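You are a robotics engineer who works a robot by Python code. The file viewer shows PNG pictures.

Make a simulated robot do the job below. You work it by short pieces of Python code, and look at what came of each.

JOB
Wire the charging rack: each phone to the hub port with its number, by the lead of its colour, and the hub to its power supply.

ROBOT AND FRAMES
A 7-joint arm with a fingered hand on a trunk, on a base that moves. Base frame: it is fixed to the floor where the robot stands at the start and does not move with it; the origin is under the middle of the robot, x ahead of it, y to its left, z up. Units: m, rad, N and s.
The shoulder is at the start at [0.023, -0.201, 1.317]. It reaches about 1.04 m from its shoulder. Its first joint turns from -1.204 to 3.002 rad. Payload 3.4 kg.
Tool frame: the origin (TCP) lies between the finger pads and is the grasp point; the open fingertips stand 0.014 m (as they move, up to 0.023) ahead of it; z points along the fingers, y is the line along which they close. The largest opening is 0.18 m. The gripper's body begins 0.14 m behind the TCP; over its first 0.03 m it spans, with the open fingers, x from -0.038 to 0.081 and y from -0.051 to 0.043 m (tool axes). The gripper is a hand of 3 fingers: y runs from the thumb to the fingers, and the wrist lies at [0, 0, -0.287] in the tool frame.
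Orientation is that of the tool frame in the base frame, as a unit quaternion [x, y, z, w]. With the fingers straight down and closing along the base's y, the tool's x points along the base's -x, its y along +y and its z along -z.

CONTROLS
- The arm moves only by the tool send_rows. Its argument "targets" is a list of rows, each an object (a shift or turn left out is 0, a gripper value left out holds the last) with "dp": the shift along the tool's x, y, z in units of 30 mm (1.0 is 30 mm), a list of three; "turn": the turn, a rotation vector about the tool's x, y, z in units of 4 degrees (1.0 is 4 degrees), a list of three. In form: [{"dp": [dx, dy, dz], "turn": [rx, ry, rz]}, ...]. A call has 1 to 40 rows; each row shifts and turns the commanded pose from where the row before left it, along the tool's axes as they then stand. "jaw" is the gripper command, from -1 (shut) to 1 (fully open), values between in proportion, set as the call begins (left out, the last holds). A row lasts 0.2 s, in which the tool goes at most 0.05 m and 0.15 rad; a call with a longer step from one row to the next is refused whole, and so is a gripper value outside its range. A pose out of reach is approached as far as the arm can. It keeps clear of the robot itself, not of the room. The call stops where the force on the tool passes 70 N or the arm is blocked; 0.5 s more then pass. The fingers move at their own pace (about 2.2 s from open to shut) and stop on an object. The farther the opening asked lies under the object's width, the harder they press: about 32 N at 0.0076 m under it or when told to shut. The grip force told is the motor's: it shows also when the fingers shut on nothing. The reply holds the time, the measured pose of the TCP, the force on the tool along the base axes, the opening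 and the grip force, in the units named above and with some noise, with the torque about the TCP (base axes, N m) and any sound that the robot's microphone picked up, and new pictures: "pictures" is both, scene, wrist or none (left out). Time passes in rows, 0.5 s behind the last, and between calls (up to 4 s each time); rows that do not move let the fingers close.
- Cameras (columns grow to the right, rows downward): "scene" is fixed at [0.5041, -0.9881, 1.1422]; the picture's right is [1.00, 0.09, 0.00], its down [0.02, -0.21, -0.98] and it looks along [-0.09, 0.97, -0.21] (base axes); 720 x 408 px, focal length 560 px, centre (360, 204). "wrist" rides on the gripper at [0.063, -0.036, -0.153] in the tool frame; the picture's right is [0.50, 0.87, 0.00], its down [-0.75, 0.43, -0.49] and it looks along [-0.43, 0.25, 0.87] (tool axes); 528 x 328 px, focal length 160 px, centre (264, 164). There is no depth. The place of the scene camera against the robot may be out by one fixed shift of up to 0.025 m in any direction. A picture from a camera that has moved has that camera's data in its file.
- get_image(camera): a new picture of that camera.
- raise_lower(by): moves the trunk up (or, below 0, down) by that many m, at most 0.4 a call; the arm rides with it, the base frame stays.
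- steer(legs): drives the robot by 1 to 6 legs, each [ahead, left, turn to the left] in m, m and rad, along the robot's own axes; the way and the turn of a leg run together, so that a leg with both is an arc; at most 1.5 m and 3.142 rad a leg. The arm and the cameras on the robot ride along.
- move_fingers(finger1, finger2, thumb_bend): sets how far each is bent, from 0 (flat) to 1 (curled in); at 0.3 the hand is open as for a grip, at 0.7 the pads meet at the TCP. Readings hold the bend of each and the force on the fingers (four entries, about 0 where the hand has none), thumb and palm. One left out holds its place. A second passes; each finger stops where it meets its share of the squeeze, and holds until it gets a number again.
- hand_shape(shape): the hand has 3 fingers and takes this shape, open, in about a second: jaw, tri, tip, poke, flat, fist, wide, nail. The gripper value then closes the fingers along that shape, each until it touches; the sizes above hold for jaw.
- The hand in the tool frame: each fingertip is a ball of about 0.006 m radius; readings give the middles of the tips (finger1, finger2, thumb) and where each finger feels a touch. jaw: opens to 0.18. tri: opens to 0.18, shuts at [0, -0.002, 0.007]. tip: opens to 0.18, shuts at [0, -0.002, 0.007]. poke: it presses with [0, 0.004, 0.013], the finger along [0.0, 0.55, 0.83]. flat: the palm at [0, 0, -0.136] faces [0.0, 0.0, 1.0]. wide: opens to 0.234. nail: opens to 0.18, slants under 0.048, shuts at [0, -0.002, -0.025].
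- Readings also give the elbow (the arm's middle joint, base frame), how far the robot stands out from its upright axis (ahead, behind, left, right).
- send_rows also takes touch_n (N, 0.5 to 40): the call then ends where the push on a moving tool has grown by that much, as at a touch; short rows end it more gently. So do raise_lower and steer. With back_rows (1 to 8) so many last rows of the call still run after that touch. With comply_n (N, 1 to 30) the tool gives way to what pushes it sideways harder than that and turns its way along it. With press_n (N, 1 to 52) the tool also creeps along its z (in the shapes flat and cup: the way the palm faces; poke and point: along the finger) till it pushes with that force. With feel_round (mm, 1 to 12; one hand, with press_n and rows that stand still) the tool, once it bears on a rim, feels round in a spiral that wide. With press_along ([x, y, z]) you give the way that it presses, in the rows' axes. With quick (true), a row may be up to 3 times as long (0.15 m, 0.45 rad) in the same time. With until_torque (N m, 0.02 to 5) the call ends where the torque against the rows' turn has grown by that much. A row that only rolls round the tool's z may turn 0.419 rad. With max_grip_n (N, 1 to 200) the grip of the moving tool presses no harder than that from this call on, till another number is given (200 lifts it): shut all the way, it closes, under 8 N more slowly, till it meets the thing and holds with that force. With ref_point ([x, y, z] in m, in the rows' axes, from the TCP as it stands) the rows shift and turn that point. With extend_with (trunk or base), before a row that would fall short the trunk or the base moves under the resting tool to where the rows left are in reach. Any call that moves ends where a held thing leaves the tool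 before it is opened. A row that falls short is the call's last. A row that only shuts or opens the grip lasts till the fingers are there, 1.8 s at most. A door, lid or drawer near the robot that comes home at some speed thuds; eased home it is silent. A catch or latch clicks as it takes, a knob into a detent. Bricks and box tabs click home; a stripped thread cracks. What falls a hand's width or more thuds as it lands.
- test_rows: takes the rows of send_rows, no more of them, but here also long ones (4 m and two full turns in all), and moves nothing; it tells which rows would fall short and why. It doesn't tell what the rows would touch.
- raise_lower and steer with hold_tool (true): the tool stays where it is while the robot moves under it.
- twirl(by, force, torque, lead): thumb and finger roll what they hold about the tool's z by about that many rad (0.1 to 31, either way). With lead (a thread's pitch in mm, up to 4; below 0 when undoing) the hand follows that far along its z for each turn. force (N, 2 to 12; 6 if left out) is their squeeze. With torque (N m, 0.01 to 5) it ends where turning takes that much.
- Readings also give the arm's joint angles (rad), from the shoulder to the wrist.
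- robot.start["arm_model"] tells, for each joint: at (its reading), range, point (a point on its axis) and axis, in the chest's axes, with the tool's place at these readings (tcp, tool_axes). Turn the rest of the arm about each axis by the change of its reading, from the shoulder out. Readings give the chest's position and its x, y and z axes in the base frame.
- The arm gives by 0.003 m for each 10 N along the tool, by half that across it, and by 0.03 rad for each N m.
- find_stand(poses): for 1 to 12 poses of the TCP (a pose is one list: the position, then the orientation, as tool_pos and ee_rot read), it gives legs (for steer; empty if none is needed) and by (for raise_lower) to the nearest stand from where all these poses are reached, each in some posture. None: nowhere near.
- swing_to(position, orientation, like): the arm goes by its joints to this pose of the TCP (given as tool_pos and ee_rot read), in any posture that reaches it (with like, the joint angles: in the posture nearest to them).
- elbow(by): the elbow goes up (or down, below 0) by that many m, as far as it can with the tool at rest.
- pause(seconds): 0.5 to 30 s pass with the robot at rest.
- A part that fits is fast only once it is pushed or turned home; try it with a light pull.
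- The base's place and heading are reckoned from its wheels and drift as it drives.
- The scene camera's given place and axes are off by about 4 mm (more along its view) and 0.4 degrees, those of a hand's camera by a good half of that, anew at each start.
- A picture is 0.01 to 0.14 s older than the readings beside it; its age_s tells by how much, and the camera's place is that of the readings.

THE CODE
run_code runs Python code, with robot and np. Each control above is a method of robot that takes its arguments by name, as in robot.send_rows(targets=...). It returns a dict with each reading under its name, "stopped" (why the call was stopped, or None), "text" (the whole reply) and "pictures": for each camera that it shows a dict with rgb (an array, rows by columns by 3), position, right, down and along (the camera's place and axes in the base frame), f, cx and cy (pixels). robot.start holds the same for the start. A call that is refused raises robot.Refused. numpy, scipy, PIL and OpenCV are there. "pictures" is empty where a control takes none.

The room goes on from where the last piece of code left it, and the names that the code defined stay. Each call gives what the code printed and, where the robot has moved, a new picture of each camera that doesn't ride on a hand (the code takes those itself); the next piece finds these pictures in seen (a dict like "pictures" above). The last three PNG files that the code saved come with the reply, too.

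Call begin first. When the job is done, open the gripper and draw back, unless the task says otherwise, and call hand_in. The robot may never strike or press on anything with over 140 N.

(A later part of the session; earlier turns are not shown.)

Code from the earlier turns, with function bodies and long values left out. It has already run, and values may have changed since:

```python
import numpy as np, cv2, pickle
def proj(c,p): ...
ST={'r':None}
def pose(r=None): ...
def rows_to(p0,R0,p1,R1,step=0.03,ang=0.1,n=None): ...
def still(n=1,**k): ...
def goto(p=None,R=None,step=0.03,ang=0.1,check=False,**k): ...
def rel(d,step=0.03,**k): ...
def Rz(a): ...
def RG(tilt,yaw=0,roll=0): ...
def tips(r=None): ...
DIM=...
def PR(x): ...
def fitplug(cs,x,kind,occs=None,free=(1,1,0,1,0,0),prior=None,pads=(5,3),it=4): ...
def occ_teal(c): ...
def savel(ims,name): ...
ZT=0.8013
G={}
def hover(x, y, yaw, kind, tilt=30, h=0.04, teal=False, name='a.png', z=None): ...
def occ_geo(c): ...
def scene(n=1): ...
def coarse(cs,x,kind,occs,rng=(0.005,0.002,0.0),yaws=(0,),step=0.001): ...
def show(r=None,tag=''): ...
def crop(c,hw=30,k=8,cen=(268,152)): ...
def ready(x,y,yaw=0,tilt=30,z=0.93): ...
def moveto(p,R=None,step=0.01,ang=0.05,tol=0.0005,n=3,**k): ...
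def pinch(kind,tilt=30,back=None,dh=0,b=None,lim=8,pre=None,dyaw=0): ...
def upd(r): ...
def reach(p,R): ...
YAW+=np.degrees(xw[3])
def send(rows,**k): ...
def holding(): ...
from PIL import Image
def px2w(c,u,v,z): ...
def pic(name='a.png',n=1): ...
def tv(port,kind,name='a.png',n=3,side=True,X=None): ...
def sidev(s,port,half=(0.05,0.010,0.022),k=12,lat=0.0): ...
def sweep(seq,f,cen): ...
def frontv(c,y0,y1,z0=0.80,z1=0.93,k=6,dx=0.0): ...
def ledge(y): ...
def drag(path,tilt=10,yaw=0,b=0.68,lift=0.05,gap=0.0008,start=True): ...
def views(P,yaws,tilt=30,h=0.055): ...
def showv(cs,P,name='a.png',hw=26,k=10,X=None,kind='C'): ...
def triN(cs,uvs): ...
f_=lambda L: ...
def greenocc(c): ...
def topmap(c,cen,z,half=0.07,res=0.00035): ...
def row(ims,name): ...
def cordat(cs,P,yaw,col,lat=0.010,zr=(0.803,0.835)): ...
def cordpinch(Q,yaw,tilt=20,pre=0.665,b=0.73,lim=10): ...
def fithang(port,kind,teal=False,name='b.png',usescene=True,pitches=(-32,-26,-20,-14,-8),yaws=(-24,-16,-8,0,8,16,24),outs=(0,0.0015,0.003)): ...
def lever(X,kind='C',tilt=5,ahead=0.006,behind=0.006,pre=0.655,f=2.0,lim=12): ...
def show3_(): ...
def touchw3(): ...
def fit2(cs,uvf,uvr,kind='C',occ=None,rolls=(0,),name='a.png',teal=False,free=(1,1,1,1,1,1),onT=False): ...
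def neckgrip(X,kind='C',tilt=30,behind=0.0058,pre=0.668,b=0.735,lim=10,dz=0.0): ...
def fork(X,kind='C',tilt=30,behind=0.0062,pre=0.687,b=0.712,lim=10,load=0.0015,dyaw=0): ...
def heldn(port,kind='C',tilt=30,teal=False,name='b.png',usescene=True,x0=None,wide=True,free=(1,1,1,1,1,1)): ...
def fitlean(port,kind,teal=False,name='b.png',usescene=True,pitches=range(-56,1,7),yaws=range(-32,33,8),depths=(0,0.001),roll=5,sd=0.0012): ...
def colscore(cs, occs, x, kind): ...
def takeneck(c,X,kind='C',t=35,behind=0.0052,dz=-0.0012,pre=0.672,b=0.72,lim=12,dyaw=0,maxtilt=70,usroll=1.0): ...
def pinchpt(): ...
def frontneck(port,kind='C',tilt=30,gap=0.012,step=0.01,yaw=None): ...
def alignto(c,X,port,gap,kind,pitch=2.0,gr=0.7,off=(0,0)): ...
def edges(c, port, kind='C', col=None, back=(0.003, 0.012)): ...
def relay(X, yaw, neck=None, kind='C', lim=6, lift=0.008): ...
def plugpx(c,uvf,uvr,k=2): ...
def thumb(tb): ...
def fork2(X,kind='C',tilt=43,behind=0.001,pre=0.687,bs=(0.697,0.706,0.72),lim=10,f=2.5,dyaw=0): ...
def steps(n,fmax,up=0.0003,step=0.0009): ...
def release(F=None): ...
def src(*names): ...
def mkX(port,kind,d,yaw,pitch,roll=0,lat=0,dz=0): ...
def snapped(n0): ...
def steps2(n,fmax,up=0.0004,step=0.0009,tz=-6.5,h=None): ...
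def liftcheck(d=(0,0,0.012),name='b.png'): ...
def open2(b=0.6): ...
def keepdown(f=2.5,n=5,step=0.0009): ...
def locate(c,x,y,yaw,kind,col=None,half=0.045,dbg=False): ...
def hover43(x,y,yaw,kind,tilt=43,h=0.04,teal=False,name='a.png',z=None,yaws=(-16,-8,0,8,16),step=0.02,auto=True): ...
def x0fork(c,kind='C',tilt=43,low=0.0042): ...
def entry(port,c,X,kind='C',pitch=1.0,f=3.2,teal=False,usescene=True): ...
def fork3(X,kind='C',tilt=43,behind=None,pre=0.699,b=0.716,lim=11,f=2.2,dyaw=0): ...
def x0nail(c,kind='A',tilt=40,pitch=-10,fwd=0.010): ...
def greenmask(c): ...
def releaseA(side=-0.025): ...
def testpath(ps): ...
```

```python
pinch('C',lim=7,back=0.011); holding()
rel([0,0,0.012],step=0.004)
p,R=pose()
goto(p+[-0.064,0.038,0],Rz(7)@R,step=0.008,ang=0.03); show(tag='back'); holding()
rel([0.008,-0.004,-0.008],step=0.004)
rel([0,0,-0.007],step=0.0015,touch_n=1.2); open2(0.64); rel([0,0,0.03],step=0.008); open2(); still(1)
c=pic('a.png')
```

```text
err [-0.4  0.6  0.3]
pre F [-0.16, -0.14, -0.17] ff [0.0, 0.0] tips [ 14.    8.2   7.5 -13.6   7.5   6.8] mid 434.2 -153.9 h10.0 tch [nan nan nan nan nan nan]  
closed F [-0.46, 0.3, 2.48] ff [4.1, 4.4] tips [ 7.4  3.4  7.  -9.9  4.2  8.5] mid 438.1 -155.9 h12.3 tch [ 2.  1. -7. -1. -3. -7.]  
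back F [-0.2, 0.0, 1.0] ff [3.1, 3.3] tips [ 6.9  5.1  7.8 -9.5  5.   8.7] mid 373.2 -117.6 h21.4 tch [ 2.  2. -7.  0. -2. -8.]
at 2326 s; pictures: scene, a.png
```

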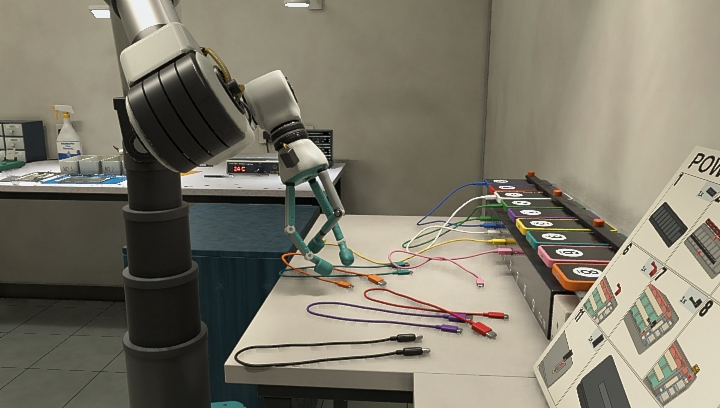

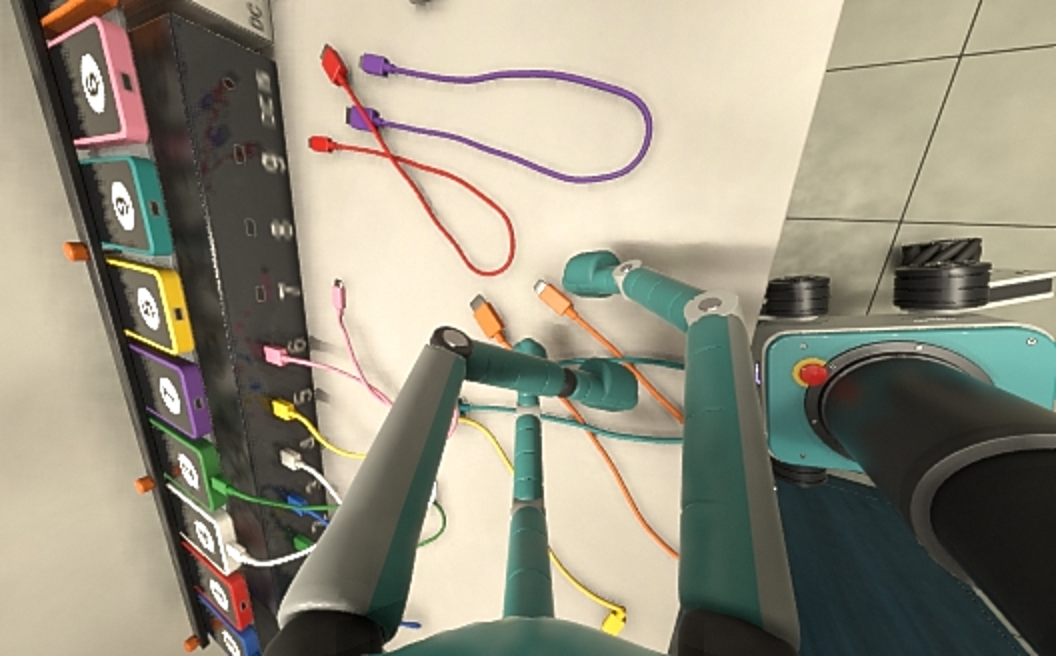

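```python
goto(np.array([0.55,-0.24,0.89]),RG(30,-40),step=0.025,ang=0.06)
upd(robot.elbow(by=0.15)); print(ST['r']['elbow'],ST['r']['joint angles'])
G['col']='red'
X=hover(0.589,-0.278,-45,'A'); show()
print(testpath([((0.57,-0.25,0.88),RG(30,-35)),((0.56,-0.14,0.905),RG(30,0)),((0.52,0.0,0.91),RG(30,45)),((0.42,0.19,0.90),RG(30,85)),((0.39,0.22,0.815),RG(30,85))]))
```

```text
[0.3399, -0.4339, 1.3445] [1.754, 1.098, -2.508, 2.265, 0.642, -1.316, -0.71]
plug [  0.5954  -0.284    0.8048 -47.6358   0.       0.    ] rms 0.38 mid [ 0.5878 -0.2757  0.8048] joints [1.59, 1.129, -2.328, 2.08, 0.691, -1.265, -0.801]
 F [0.38, 0.13, 0.05] ff [0.1, 0.0] tips [ 24.9  13.9   8.  -25.2  14.9   7.2] mid 583.4 -274.7 h33.6 tch [nan nan nan nan nan nan]  
(12, 'every row is in reach\nfingertips at the last pose, as now bent (base frame): [[0.416, 0.21, 0.803], [0.366, 0.213, 0.803], [0.386, 0.156, 0.823]]')
at 2333 s; pictures: scene, a.png
```

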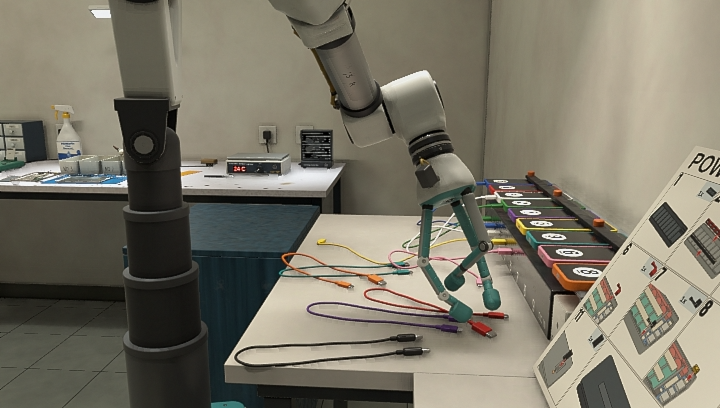

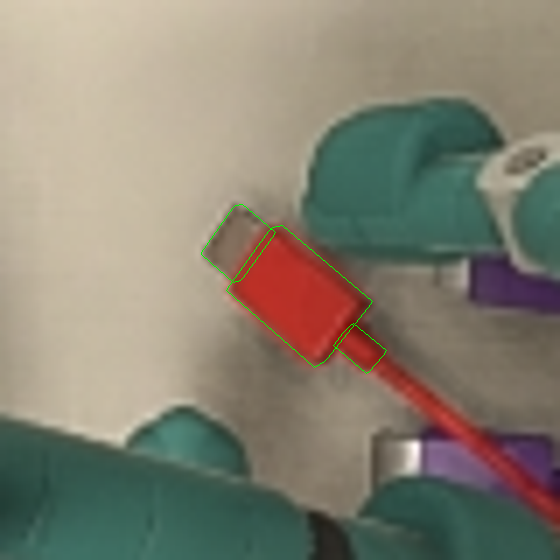

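```python
def through(ps,step=0.028,ang=0.1,**k):
    rows=[];p,R=pose()
    for q_,Rq in ps: rows+=rows_to(p,R,np.array(q_,float),Rq,step=step,ang=ang);p,R=np.array(q_,float),Rq
    print('rows',len(rows))
    for i in range(0,len(rows),40):
        r=send(rows[i:i+40],**k)
        if r['stopped']: break
    return r
pinch('A',tilt=30,back=0.0145,dh=-0.0018,lim=10,pre=0.657); holding()
rel([0,0,0.008],step=0.004); holding()
r=through([((0.575,-0.255,0.875),RG(30,-38)),((0.565,-0.14,0.905),RG(30,0)),((0.52,0.0,0.91),RG(30,45)),((0.42,0.17,0.895),RG(30,85)),((0.385,0.21,0.84),RG(30,88))])
show(tag='left')
c=look(1); s=scene(1); uv=proj(s,tips()[:2].mean(0))
savel([crop(c,28,9),crop(s,28,9,cen=tuple(int(v) for v in uv))],'b.png')
```

```text
err [0.3 0.2 0.1]
pre F [-0.1, -0.21, -0.23] ff [0.0, 0.0] tips [ 14.8   9.3   7.9 -15.3   8.6   7.4] mid 583.1 -271.8 h8.2 tch [nan nan nan nan nan nan]  
closed F [0.42, -0.29, 0.55] ff [6.1, 6.2] tips [ 13.1   6.8   8.4 -10.9   5.7   9.6] mid 584.2 -275.0 h8.5 tch [ 3.  3. -0. -3. -3.  1.]  
rows 28
left F [-0.5, 0.0, -0.3] ff [5.9, 6.0] tips [ 13.    8.3   9.2 -10.7   6.7   9.2] mid 390.4 209.5 h27.4 tch [-5.  0.  1.  4. -1. -0.]
at 2346 s; pictures: scene, b.png
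```

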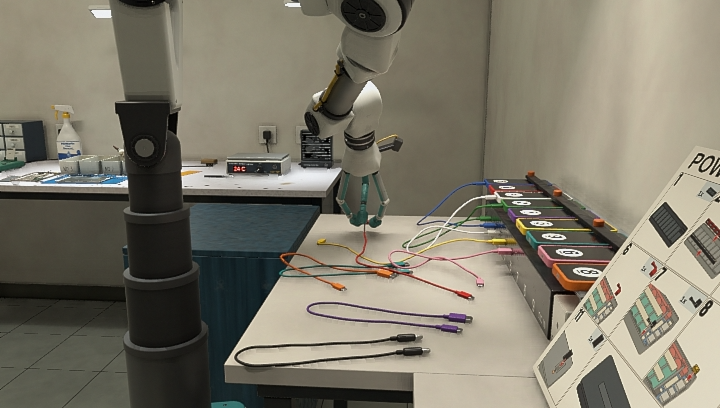

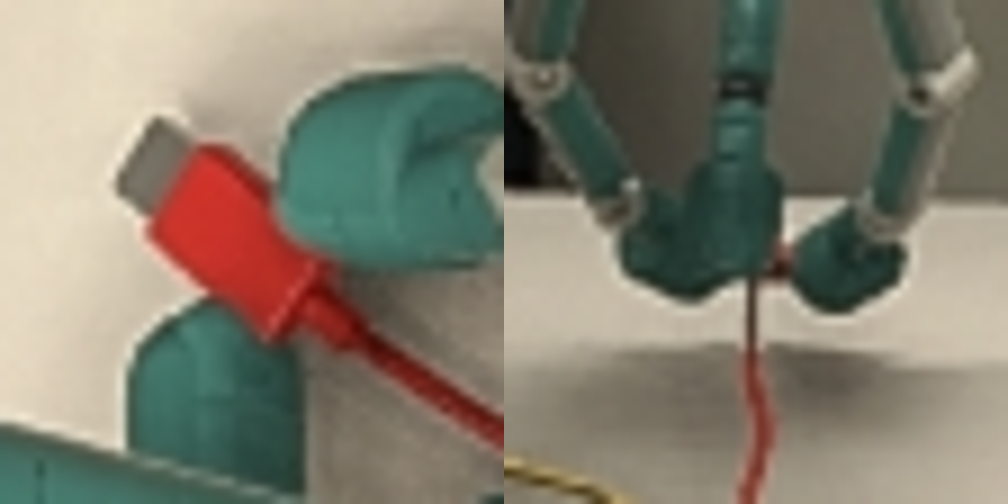

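```python
s=scene(2); Image.fromarray(np.clip(s['rgb'][170:350,260:540],0,255).astype(np.uint8)).resize((1120,720),Image.LANCZOS).save('a.png')
c=pic('b.png'); show(wait())
```

```text
F [-0.43, -0.05, 0.2] ff [6.1, 6.0] tips [ 13.    8.3   9.2 -10.7   6.7   9.2] mid 390.8 209.9 h27.6 tch [-4. -0.  0.  3. -0. -0.]
at 2347 s; pictures: scene, a.png, b.png
```

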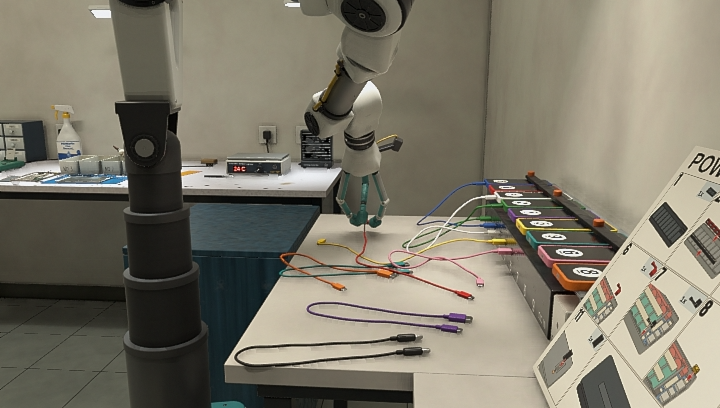

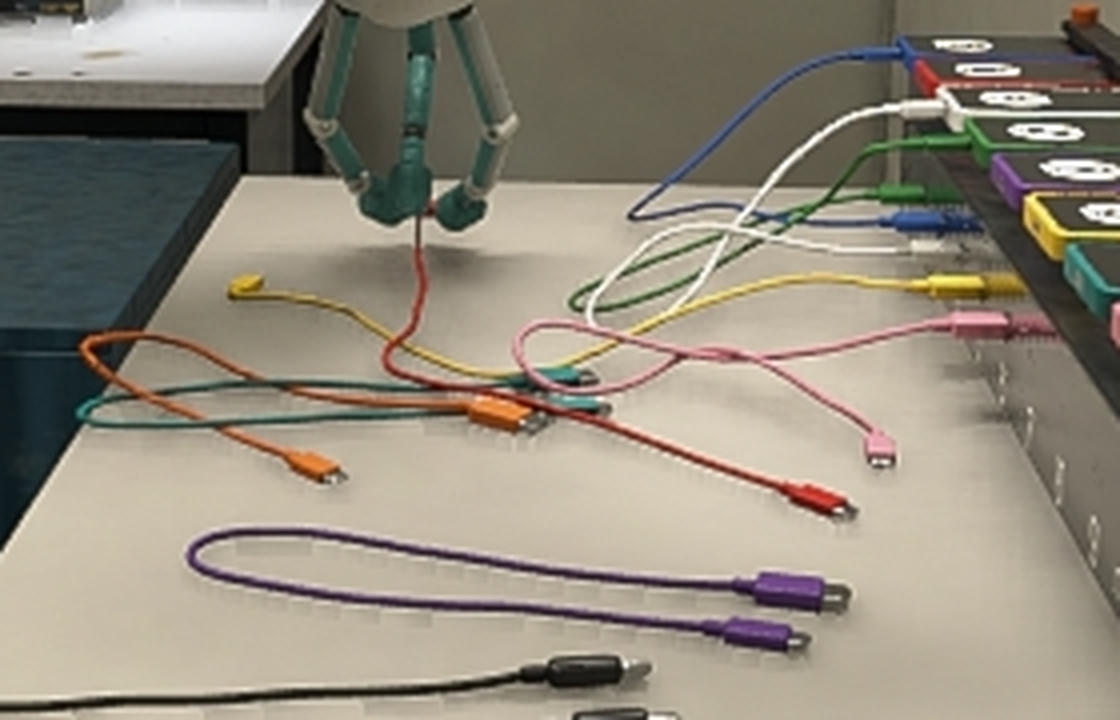

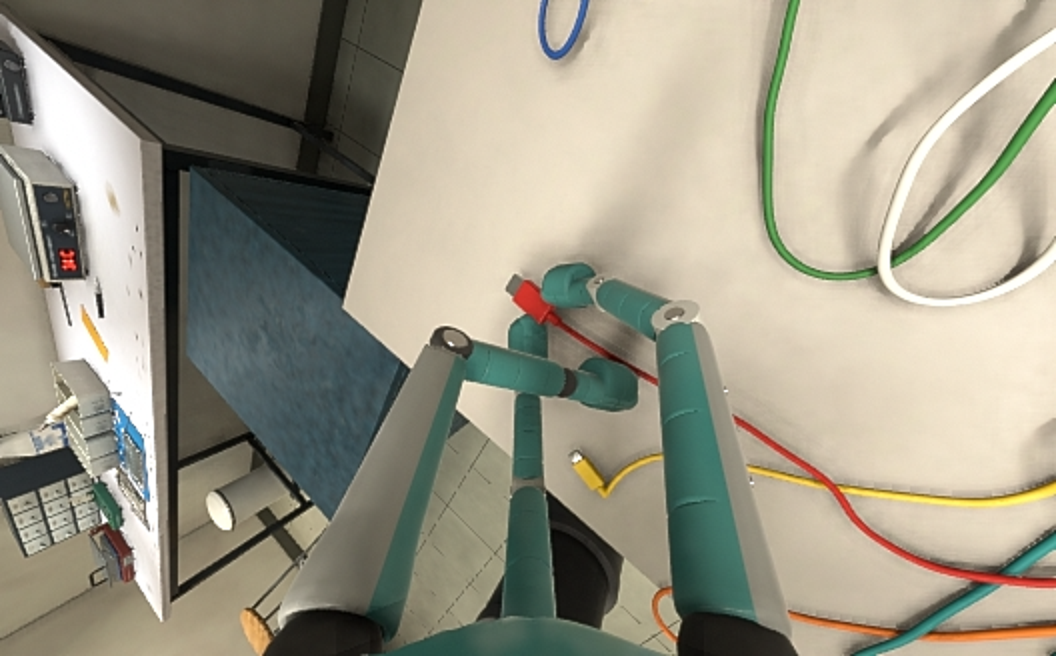

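```python
p,R=pose(); goto(p+[0.006,0.006,-0.012],Rz(-12)@R,step=0.006,ang=0.05)
rel([0,0,-0.012],step=0.0015,touch_n=1.2); show(wait(),'down'); open2(0.63); rel([0,0,0.012],step=0.005); rel([0,0,0.03],step=0.012); open2(); still(1)
c=look(1); G['redA']=locate(c,0.397,0.225,76,'A')
through([((0.45,0.1,0.95),RG(35,30)),((0.53,-0.10,0.93),RG(38,-30))],step=0.035,ang=0.12)
thumb(0.0)
s=scene(1); P=px2w(s,466,295,ZT+0.004); print(P)
X=hover43(P[0],P[1],-40,'C',h=0.045); c=pic('b.png')
```

```text
down F [-0.24, 0.13, 0.63] ff [5.1, 4.4] tips [ 13.3   8.2   8.8 -10.7   6.7   9.2] mid 393.1 213.6 h6.9 tch [-3.  1. -1.  3. -1.  0.]  
blob [0.3926 0.2154] 88.1 area 0.89
rows 16
[ 0.5774 -0.1526  0.8053]
blob [ 0.5678 -0.141 ] -42.9 area 1.29
plug [  0.5759  -0.1482   0.8042 -43.9423   0.       0.    ] rms 0.43 mid [ 0.5686 -0.1412  0.8042] joints [1.066, 0.836, -1.864, 2.147, 0.403, -1.833, -0.689]
at 2370 s; pictures: scene, a.png, b.png
```

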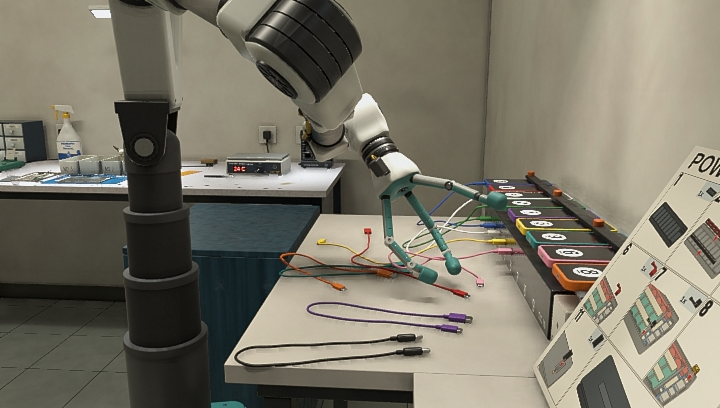

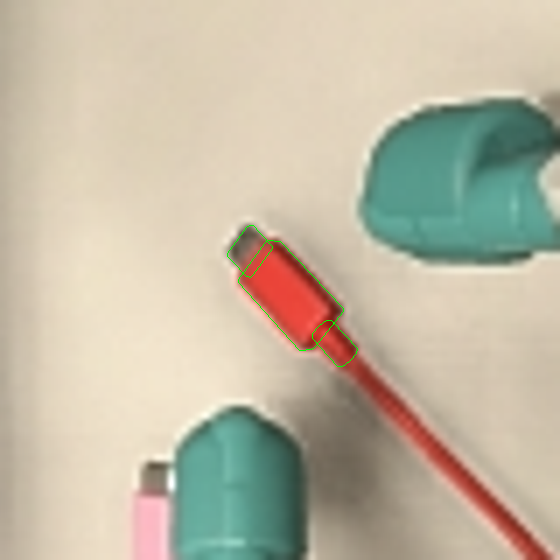

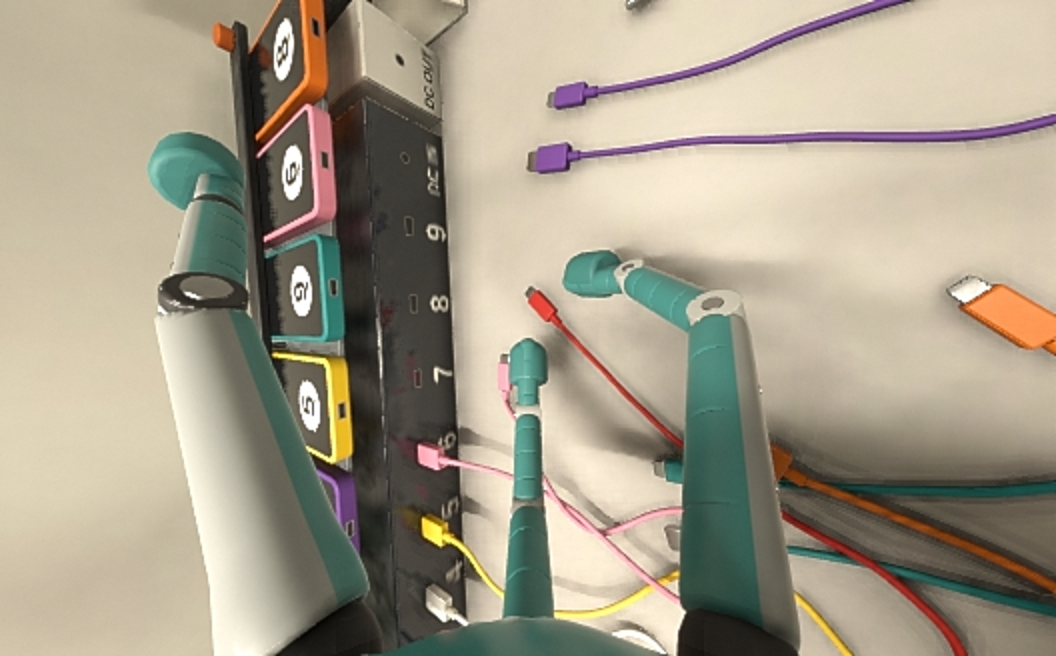

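```python
path=[((0.54,-0.11,0.89),RG(43,-35)),((0.49,0.0,0.945),RG(43,-20)),((0.48,0.14,0.95),RG(43,0)),((0.52,0.25,0.935),RG(43,5)),((0.585,0.245,0.912),RG(43,YAW))]
print(testpath([((0.556,-0.13,0.815),RG(43,-44))]+path))
if fork3(X,'C',behind=0.0055): liftcheck((0,0,0.012))
```

```text
(9, 'every row is in reach\nfingertips at the last pose, as now bent (base frame): [[0.581, 0.22, 0.9], [0.58, 0.27, 0.899], [0.676, 0.246, 1.02]]')
pre F [-0.48, 0.35, -0.05] ff [0.1, 0.1] tips [ 6.9  5.5  7.7 -7.1  5.3  6.8] mid 557.0 -131.1 h16.9 tch [nan nan nan nan nan nan]  
!! stopped in row 1: the held thing left the tool; the commanded pose is now the measured one
!! stopped in row 1: the held thing left the tool; the commanded pose is now the measured one
table F [-0.1, -0.4, 0.2] ff [0.4, 0.3] tips [ 7.9  4.2  6.5 -8.5  2.7  8.6] mid 559.5 -131.0 h6.2 tch [ 3.  3. -5. nan nan nan]  
  along [-23.7   1.1   3.3]
b1 F [0.85, -0.22, 2.67] ff [1.3, 1.5] tips [ 7.4  6.2  7.  -4.9  4.6  7.1] mid 557.4 -130.9 h6.0 tch [ 4.  0. -3. -1. -3. -3.]  
b2 F [-0.48, 0.16, -0.45] ff [5.3, 5.4] tips [ 6.   0.   6.1 -4.1  1.4  6.5] mid 559.4 -132.9 h8.0 tch [ 4. -0. -7. -0. -3. -5.]  
  along [-22.5  -0.4   5.1]
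lift F [-0.17, -0.33, 0.21] ff [5.4, 5.5] tips [ 6.   0.   6.1 -4.1  1.4  6.5] mid 557.7 -132.3 h19.5 tch [ 5.  1. -6.  1. -3. -5.]
at 2388 s; pictures: scene, a.png, b.png
```

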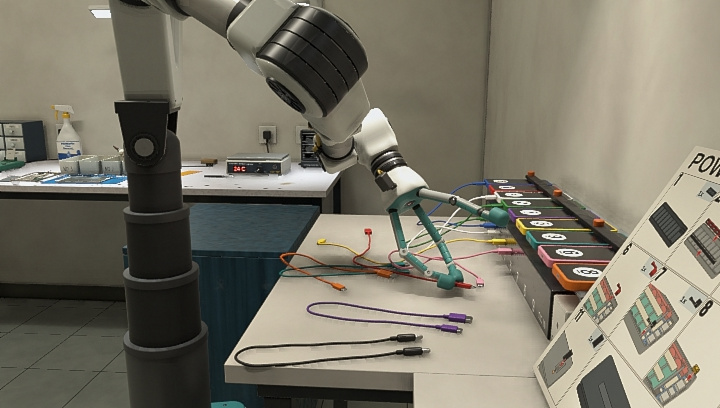

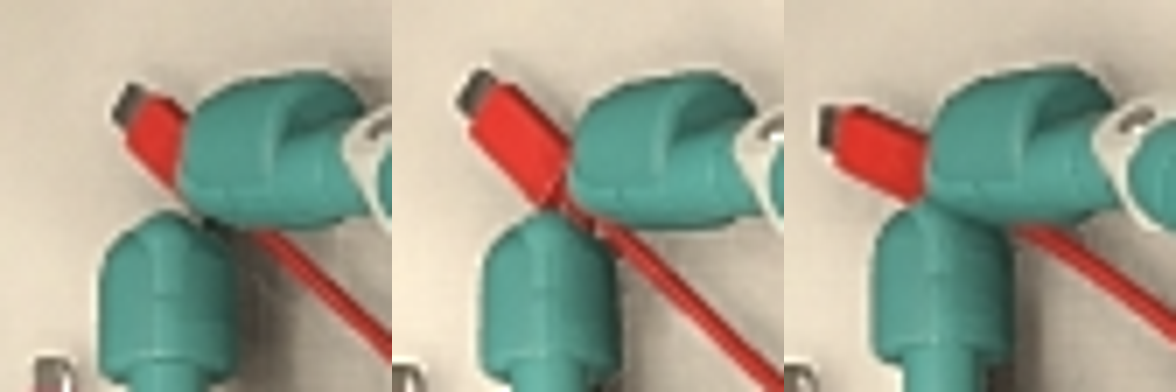

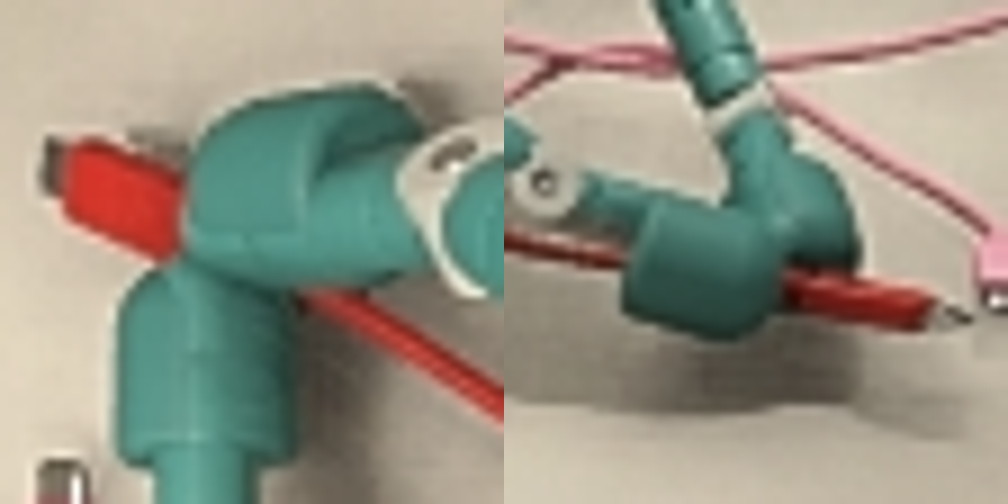

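```python
def keepdown(f=2.5,n=5,step=0.0009):
    i=0;tries=0
    while i<n and tries<n+3:
        r=wait();F=r['mean force'][2];tries+=1
        if f-0.3<=F<=f+1.3: break
        r=rel([0,0,-step*min(2,max(0.7,(f-F)/1.2))],step=0.002) if F<f else rel([0,0,min(0.0012,0.0003*(F-f))],step=0.002)
        if not (ST['r']['stopped'] and 'left the tool' in ST['r']['stopped']): i+=1
def setdown(b=0.66):
    h=tips()[:2,2].mean()-ZT
    if h>0.016: rel([0,0,0.014-h],step=0.006)
    rel([0,0,-0.010],step=0.0012,touch_n=1.0); open2(b); rel([0,0,0.012],step=0.005); open2()
p,R=pose(); goto(p+[-0.004,0.004,0],Rz(-15)@R,step=0.004,ang=0.05)
setdown()
X=hover43(0.566,-0.139,-35,'C',h=0.04)
```

```text
!! stopped in row 3: the held thing left the tool; the commanded pose is now the measured one
blob [ 0.5665 -0.1405] -40.4 area 1.28
plug [  0.5746  -0.1471   0.8042 -41.051    0.       0.    ] rms 0.44 mid [ 0.567  -0.1404  0.8042] joints [1.038, 0.85, -1.878, 2.178, 0.323, -1.806, -0.742]
at 2398 s; pictures: scene, a.png
```

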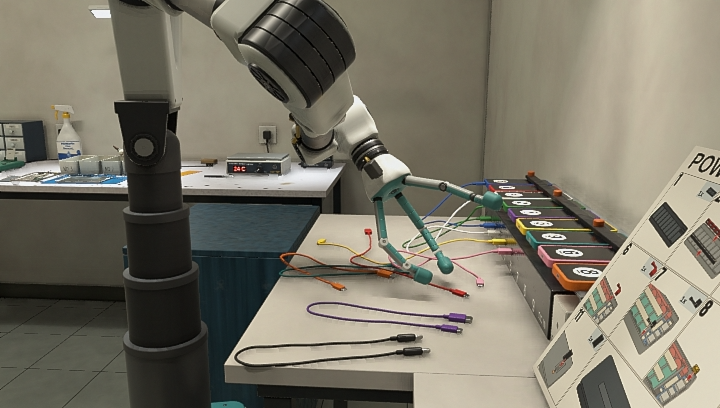

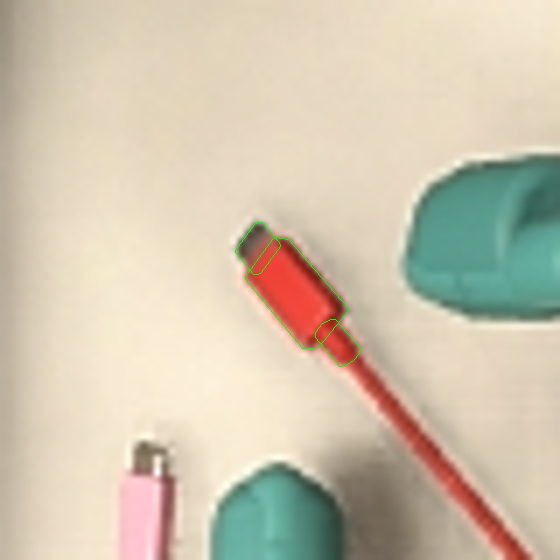

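```python
if fork3(X,'C',behind=0.0062): liftcheck((0,0,0.012))
```

```text
pre F [-0.16, 0.26, -0.25] ff [0.0, 0.0] tips [ 8.6  5.2  7.  -8.7  5.   7.4] mid 554.6 -130.1 h16.6 tch [nan nan nan nan nan nan]  
table F [0.05, -0.13, 2.35] ff [1.3, 1.4] tips [ 7.7  4.2  7.5 -7.1  5.   8.4] mid 555.4 -130.2 h6.0 tch [ 3.  2. -7. -0. -3. -6.]  
  along [-25.6   0.1   3.1]
b1 F [0.02, 0.09, 0.0] ff [0.0, 0.0] tips [ 5.6  2.8  7.1 -6.2  2.7  6.9] mid 556.2 -130.5 h7.5 tch [nan nan nan nan nan nan]  
b2 F [-0.28, 0.21, 0.5] ff [0.0, 0.0] tips [ 3.7  2.   5.3 -4.2  1.3  6.3] mid 555.1 -130.7 h7.9 tch [nan nan nan nan nan nan]  
  along [-25.4  -0.4   5. ]
at 2413 s; pictures: scene, a.png
```

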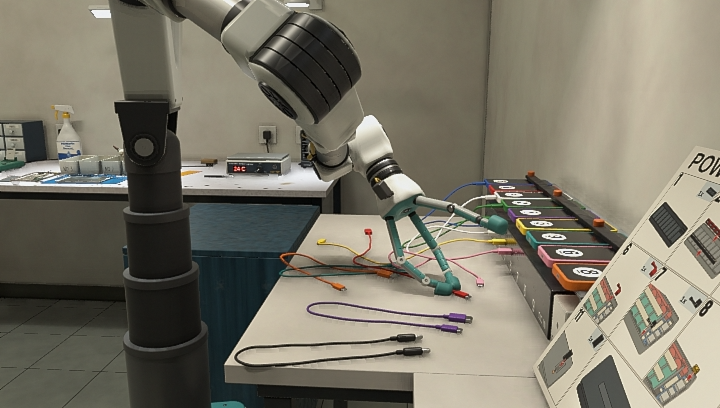

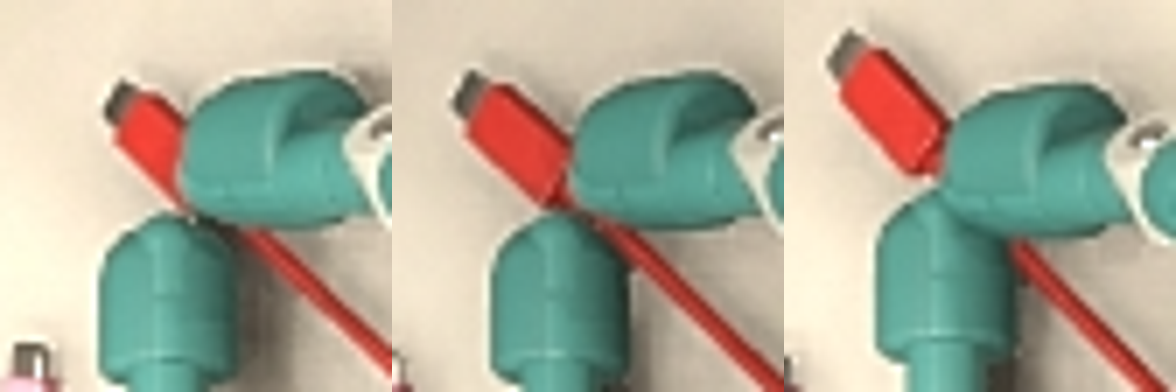

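```python
def fork4(X,kind='C',tilt=43,behind=0.005,pre=0.699,bs=(0.705,0.711,0.717,0.722),lim=12,f=3.2,dyaw=0):
    R=RG(tilt,X[3]+dyaw);T=X[:3]-PR(X)[:,0]*(DIM[kind]['L']+behind);T[2]=X[2]-DIM[kind]['H']/2+0.017
    pin=np.array([0,0.0042,0.0073])
    goto(T-R@pin+[0,0,0.012],R,step=0.012,ang=0.07,max_grip_n=lim);fing(pre);still(2)
    c=moveto(T-R@pin,R,step=0.004,tol=0.0005,n=3);G['pre']=c;show(tag='pre')
    rel([0,0,-0.014],step=0.0008,touch_n=1.2);keepdown(f,n=4);show(tag='table');G['c0']=look(1);ims=[crop(G['c0'],24,7)]
    for b in bs:
        fing(b);r=wait();show(r,'b%.3f'%b);ims.append(crop(look(1),24,7));t=np.array(r['fingertips'])
        if min(r['finger forces'][:2])-0.5*max(0,r['mean force'][2])>3.2 or t[0,0]-t[1,0]<0.008: break
        keepdown(f*0.85,n=2)
    savel(ims,'a.png');return min(ST['r']['finger forces'][:2])>3.5
open2(); rel([0,0,0.012],step=0.005)
X=hover43(0.572,-0.146,-45,'C',h=0.04,name='b.png')
if fork4(X): liftcheck((0,0,0.012))
```

```text
!! stopped in row 3: the held thing left the tool; the commanded pose is now the measured one
blob [ 0.5699 -0.1464] -45.3 area 1.25
plug [  0.5774  -0.154    0.8042 -47.0165   0.       0.    ] rms 0.44 mid [ 0.5706 -0.1466  0.8042] joints [1.016, 0.785, -1.785, 2.1, 0.44, -1.892, -0.653]
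pre F [-0.04, -0.17, 0.21] ff [0.0, 0.0] tips [ 7.2  4.1  7.1 -8.2  3.7  6.8] mid 560.5 -135.4 h18.4 tch [nan nan nan nan nan nan]  
!! stopped in row 1: the held thing left the tool; the commanded pose is now the measured one
!! stopped in row 1: the held thing left the tool; the commanded pose is now the measured one
table F [0.98, 0.57, 3.03] ff [2.3, 1.6] tips [ 7.8  4.4  6.8 -6.5  4.   7.6] mid 558.7 -134.7 h7.0 tch [ 4. -2. -7.  1. -5. -8.]  
b0.705 F [-1.14, 0.34, 2.52] ff [1.0, 0.5] tips [ 3.   2.9  7.8 -8.3  1.7  8. ] mid 562.7 -134.6 h5.8 tch [ 5. -1. -6. -1. -5. -4.]  
!! stopped in row 1: the held thing left the tool; the commanded pose is now the measured one
b0.711 F [-0.29, 0.16, 0.25] ff [0.0, 0.0] tips [ 5.   0.9  6.4 -4.   2.4  6. ] mid 560.0 -137.4 h5.9 tch [nan nan nan nan nan nan]  
b0.717 F [0.43, -0.08, 4.29] ff [0.0, 3.5] tips [ 6.   1.4  6.4 -2.4  1.7  6.6] mid 559.7 -136.0 h5.6 tch [nan nan nan -1. -4. -5.]  
b0.722 F [-0.34, 0.31, 1.44] ff [0.1, 0.0] tips [ 4.6 -0.1  4.7 -2.6  1.1  4.9] mid 560.0 -136.6 h5.9 tch [nan nan nan nan nan nan]
at 2448 s; pictures: scene, b.png, a.png
```

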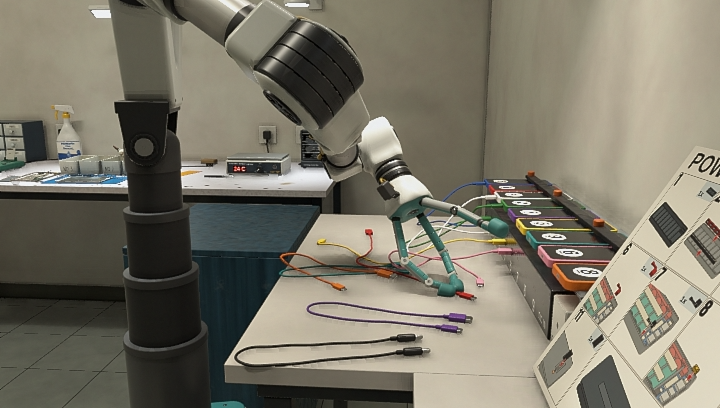

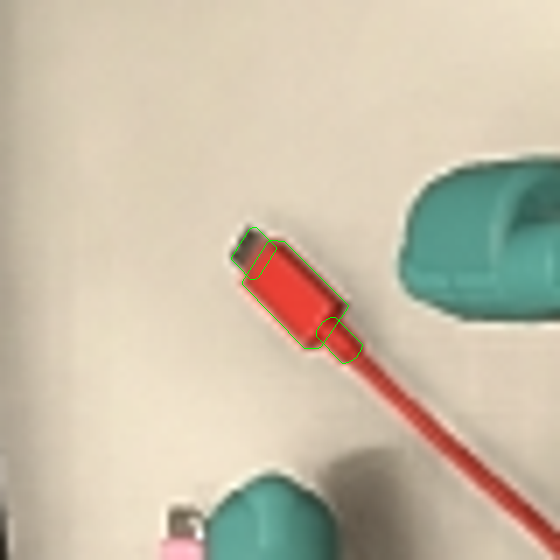

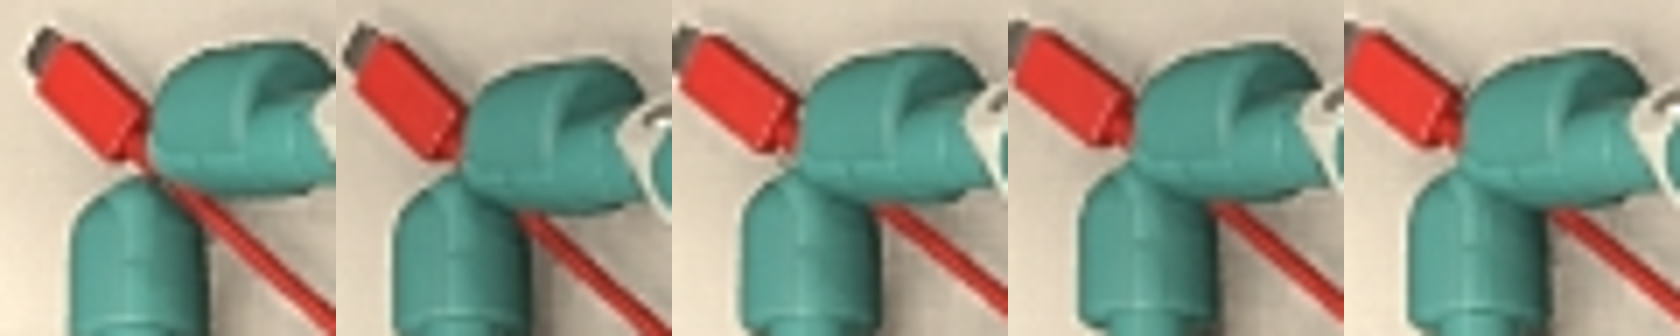

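```python
def grip_ok(r=None):
    r=r or ST['r'];return min(r['finger forces'][:2])-0.5*max(0,r.get('mean force',r['force'])[2])>3.0
def seat(yaw,adv=0.004,bo=0.705,bc=0.716,f=1.0,ims=None):
    ims=[] if ims is None else ims;d=Rz(yaw)[:,0]
    open2(bo);keepdown(f,n=3);show(tag='open');ims.append(crop(look(1),24,7))
    rel(d*adv,step=0.001);keepdown(f,n=2);show(tag='adv');ims.append(crop(look(1),24,7))
    open2(bc);show(wait(),'close');ims.append(crop(look(1),24,7))
    t=np.array(ST['r']['fingertips'])
    if not grip_ok() and t[0,0]-t[1,0]>0.0088: keepdown(f*1.5,n=2);open2(bc+0.004);show(wait(),'close2');ims.append(crop(look(1),24,7))
    savel(ims[-5:],'a.png');return grip_ok()
open2(0.69)
if seat(X[3],adv=0.008,bo=0.704): liftcheck((0,0,0.012))
```

```text
open F [0.24, 0.52, 2.0] ff [0.0, 0.0] tips [ 6.   2.4  7.  -4.4  2.4  8.2] mid 560.0 -136.3 h6.1 tch [nan nan nan nan nan nan]  
adv F [-0.1, 0.02, 1.87] ff [0.0, 0.1] tips [ 6.1  2.4  7.3 -5.2  2.4  7.2] mid 564.8 -141.9 h6.9 tch [nan nan nan nan nan nan]  
close F [0.0, -0.17, 0.7] ff [0.0, 0.0] tips [ 5.1  1.9  5.7 -5.   2.7  6.7] mid 564.8 -141.5 h7.3 tch [nan nan nan nan nan nan]  
close2 F [-0.04, -0.54, 0.48] ff [0.0, 0.0] tips [ 5.5  1.   5.9 -4.9  1.3  4.4] mid 565.2 -141.1 h6.4 tch [nan nan nan nan nan nan]
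at 2463 s; pictures: scene, a.png
```

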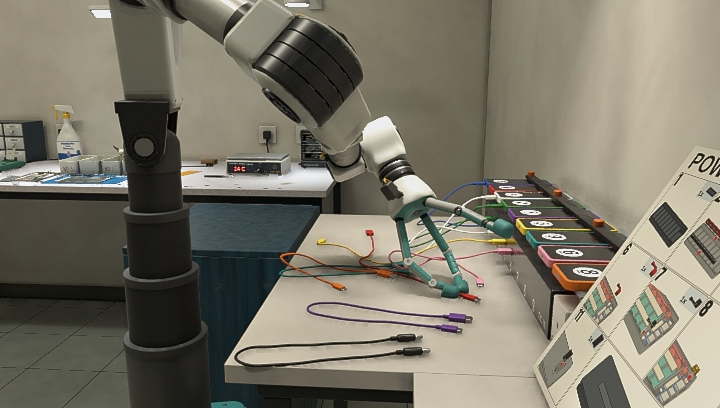

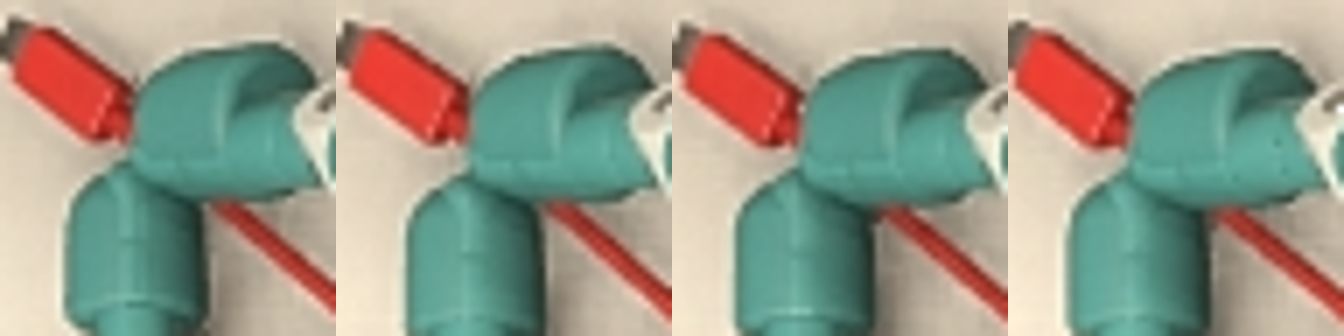

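```python
open2(0.68); rel([0,0,0.002],step=0.002)
if seat(X[3]+5,adv=0.009,bo=0.696,bc=0.714): liftcheck((0,0,0.012))
```

```text
open F [0.3, 1.0, 1.5] ff [0.3, 0.7] tips [ 7.   4.   6.6 -6.2  3.8  7.5] mid 565.5 -140.8 h6.2 tch [ 3. -0. -7.  1. -3. -7.]  
!! stopped in row 1: the held thing left the tool; the commanded pose is now the measured one
!! stopped in row 1: the held thing left the tool; the commanded pose is now the measured one
adv F [0.97, 0.14, 2.26] ff [0.7, 1.3] tips [ 9.7  5.1  7.6 -3.6  6.1  6.5] mid 568.7 -148.6 h5.8 tch [ 3. -1. -6. -0. -3. -7.]  
close F [0.22, 0.01, 0.26] ff [0.1, 0.1] tips [ 4.1  2.6  6.1 -4.9  0.3  5.2] mid 573.1 -147.6 h9.0 tch [nan nan nan nan nan nan]  
close2 F [0.01, 0.47, 0.64] ff [0.0, 0.0] tips [ 3.6  2.2  6.1 -4.9  0.3  5.2] mid 573.8 -146.9 h7.4 tch [nan nan nan nan nan nan]
at 2482 s; pictures: scene, a.png
```

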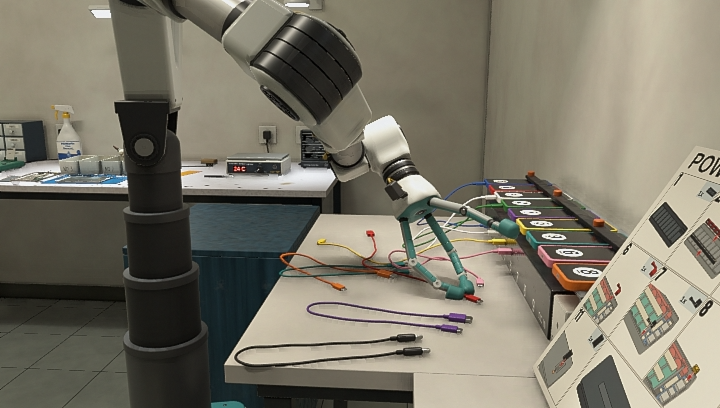

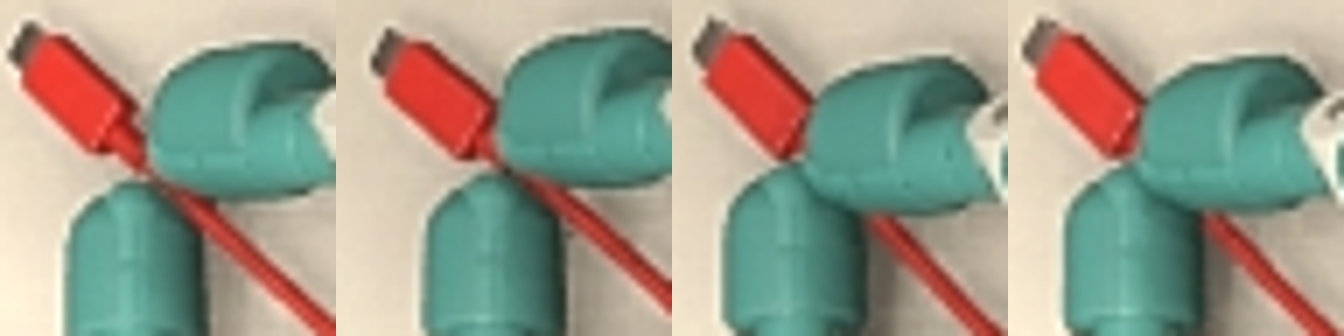

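```python
d=Rz(X[3])[:,0]
open2(0.68); rel(-d*0.004+[0,0,-0.001],step=0.002); keepdown(1.2,n=2); open2(0.715); show(wait(),'cord')
rel([0,0,0.001],step=0.001); rel(-d*0.022,step=0.004); show(wait(),'back'); c1=look(1)
open2(0.66); rel([0,0,0.012],step=0.005); open2()
X=hover43(0.57,-0.147,-47,'C',h=0.04,name='b.png'); savel([crop(c1,28,7)],'a.png')
```

```text
cord F [-0.23, -0.11, 0.28] ff [0.1, 0.0] tips [ 6.3  3.4  5.8 -6.7  3.   5.8] mid 569.7 -144.2 h8.4 tch [nan nan nan nan nan nan]  
back F [-0.27, 0.34, 0.07] ff [0.0, 0.0] tips [ 6.3  3.4  5.8 -5.   3.4  5.7] mid 552.7 -126.9 h7.4 tch [nan nan nan nan nan nan]  
!! stopped in row 3: the held thing left the tool; the commanded pose is now the measured one
blob [ 0.5718 -0.1458] -45.5 area 1.26
plug [  0.5791  -0.153    0.8042 -46.2569   0.       0.    ] rms 0.45 mid [ 0.5721 -0.1457  0.8042] joints [0.986, 0.771, -1.749, 2.087, 0.449, -1.927, -0.644]
at 2495 s; pictures: scene, b.png, a.png
```

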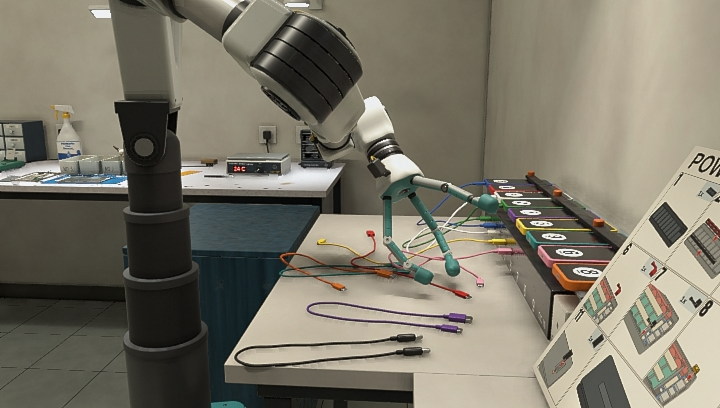

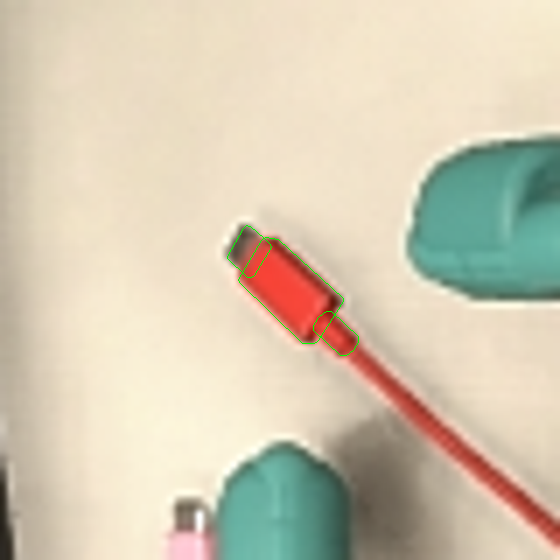

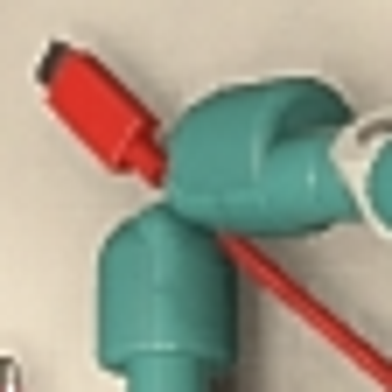

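```python
CM=np.array([0,0.0017,0.0062])
def relfit(X,kind='C',tag='',ims=None,teal=False):
    c=look(1);occ=occ_geo(c) if teal else occ_teal(c)
    x0=coarse([c],X,kind,[occ],rng=(0.004,0.001,0.0),yaws=(-8,0,8))
    Xn,rms=fitplug(c,x0,kind,occ,pads=(3,),free=(1,1,0,1,0,0))
    m=PR(Xn).T@(c['p']+c['R']@CM-Xn[:3])*1000;r=ST['r'];t=np.array(r['fingertips'])*1000
    print('%s: mid in plug %s dyaw %.0f moved %.1f | sep %.1f off %.1f h %.1f Fz %.1f ff %s'%(tag,m.round(1),Xn[3]-X[3],PR(X)[:,0]@(Xn[:3]-X[:3])*1000,t[0,0]-t[1,0],(t[0,0]+t[1,0])/2,(tips()[:2,2].mean()-ZT)*1000,r.get('mean force',r['force'])[2],r['finger forces'][:2]))
    if ims is not None: ims.append(crop(c,24,7))
    return Xn,m
def fork6a(X,kind='C',tilt=43,behind=0.005,pre=0.698,lim=12,dyaw=0,teal=False):
    R=RG(tilt,X[3]+dyaw);T=X[:3]-PR(X)[:,0]*(DIM[kind]['L']+behind);T[2]=X[2]-DIM[kind]['H']/2+0.019
    goto(T-R@CM+[0,0,0.012],R,step=0.012,ang=0.07,max_grip_n=lim);open2(pre);still(2)
    c=moveto(T-R@CM,R,step=0.004,tol=0.0005,n=3);ims=[]
    Xn,m=relfit(X,kind,'above',ims,teal)
    rel([0,0,-0.014],step=0.0008,touch_n=1.0);r=wait();Xn,m=relfit(Xn,kind,'touch',ims,teal)
    return Xn,ims
Xn,ims=fork6a(X)
for b in (0.703,0.708):
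    open2(b);wait();Xn,m=relfit(Xn,'C','b%.3f'%b,ims)
savel(ims,'a.png')
```

```text
above: mid in plug [-25.7   1.2  15.2] dyaw -0 moved 0.1 | sep 12.9 off -0.3 h 14.9 Fz -0.0 ff [0.0, 0.0]
touch: mid in plug [-26.3  -0.3   6.7] dyaw 0 moved 0.0 | sep 16.0 off -0.3 h 6.2 Fz 1.9 ff [1.2, 1.0]
b0.703: mid in plug [-32.2   0.5   6.3] dyaw 3 moved 5.6 | sep 11.8 off 0.1 h 6.6 Fz 0.2 ff [0.2, 0.3]
b0.708: mid in plug [-32.2   0.5   6.2] dyaw -0 moved -0.1 | sep 11.4 off 0.3 h 6.8 Fz 0.7 ff [0.1, 0.0]
at 2508 s; pictures: scene, a.png
```

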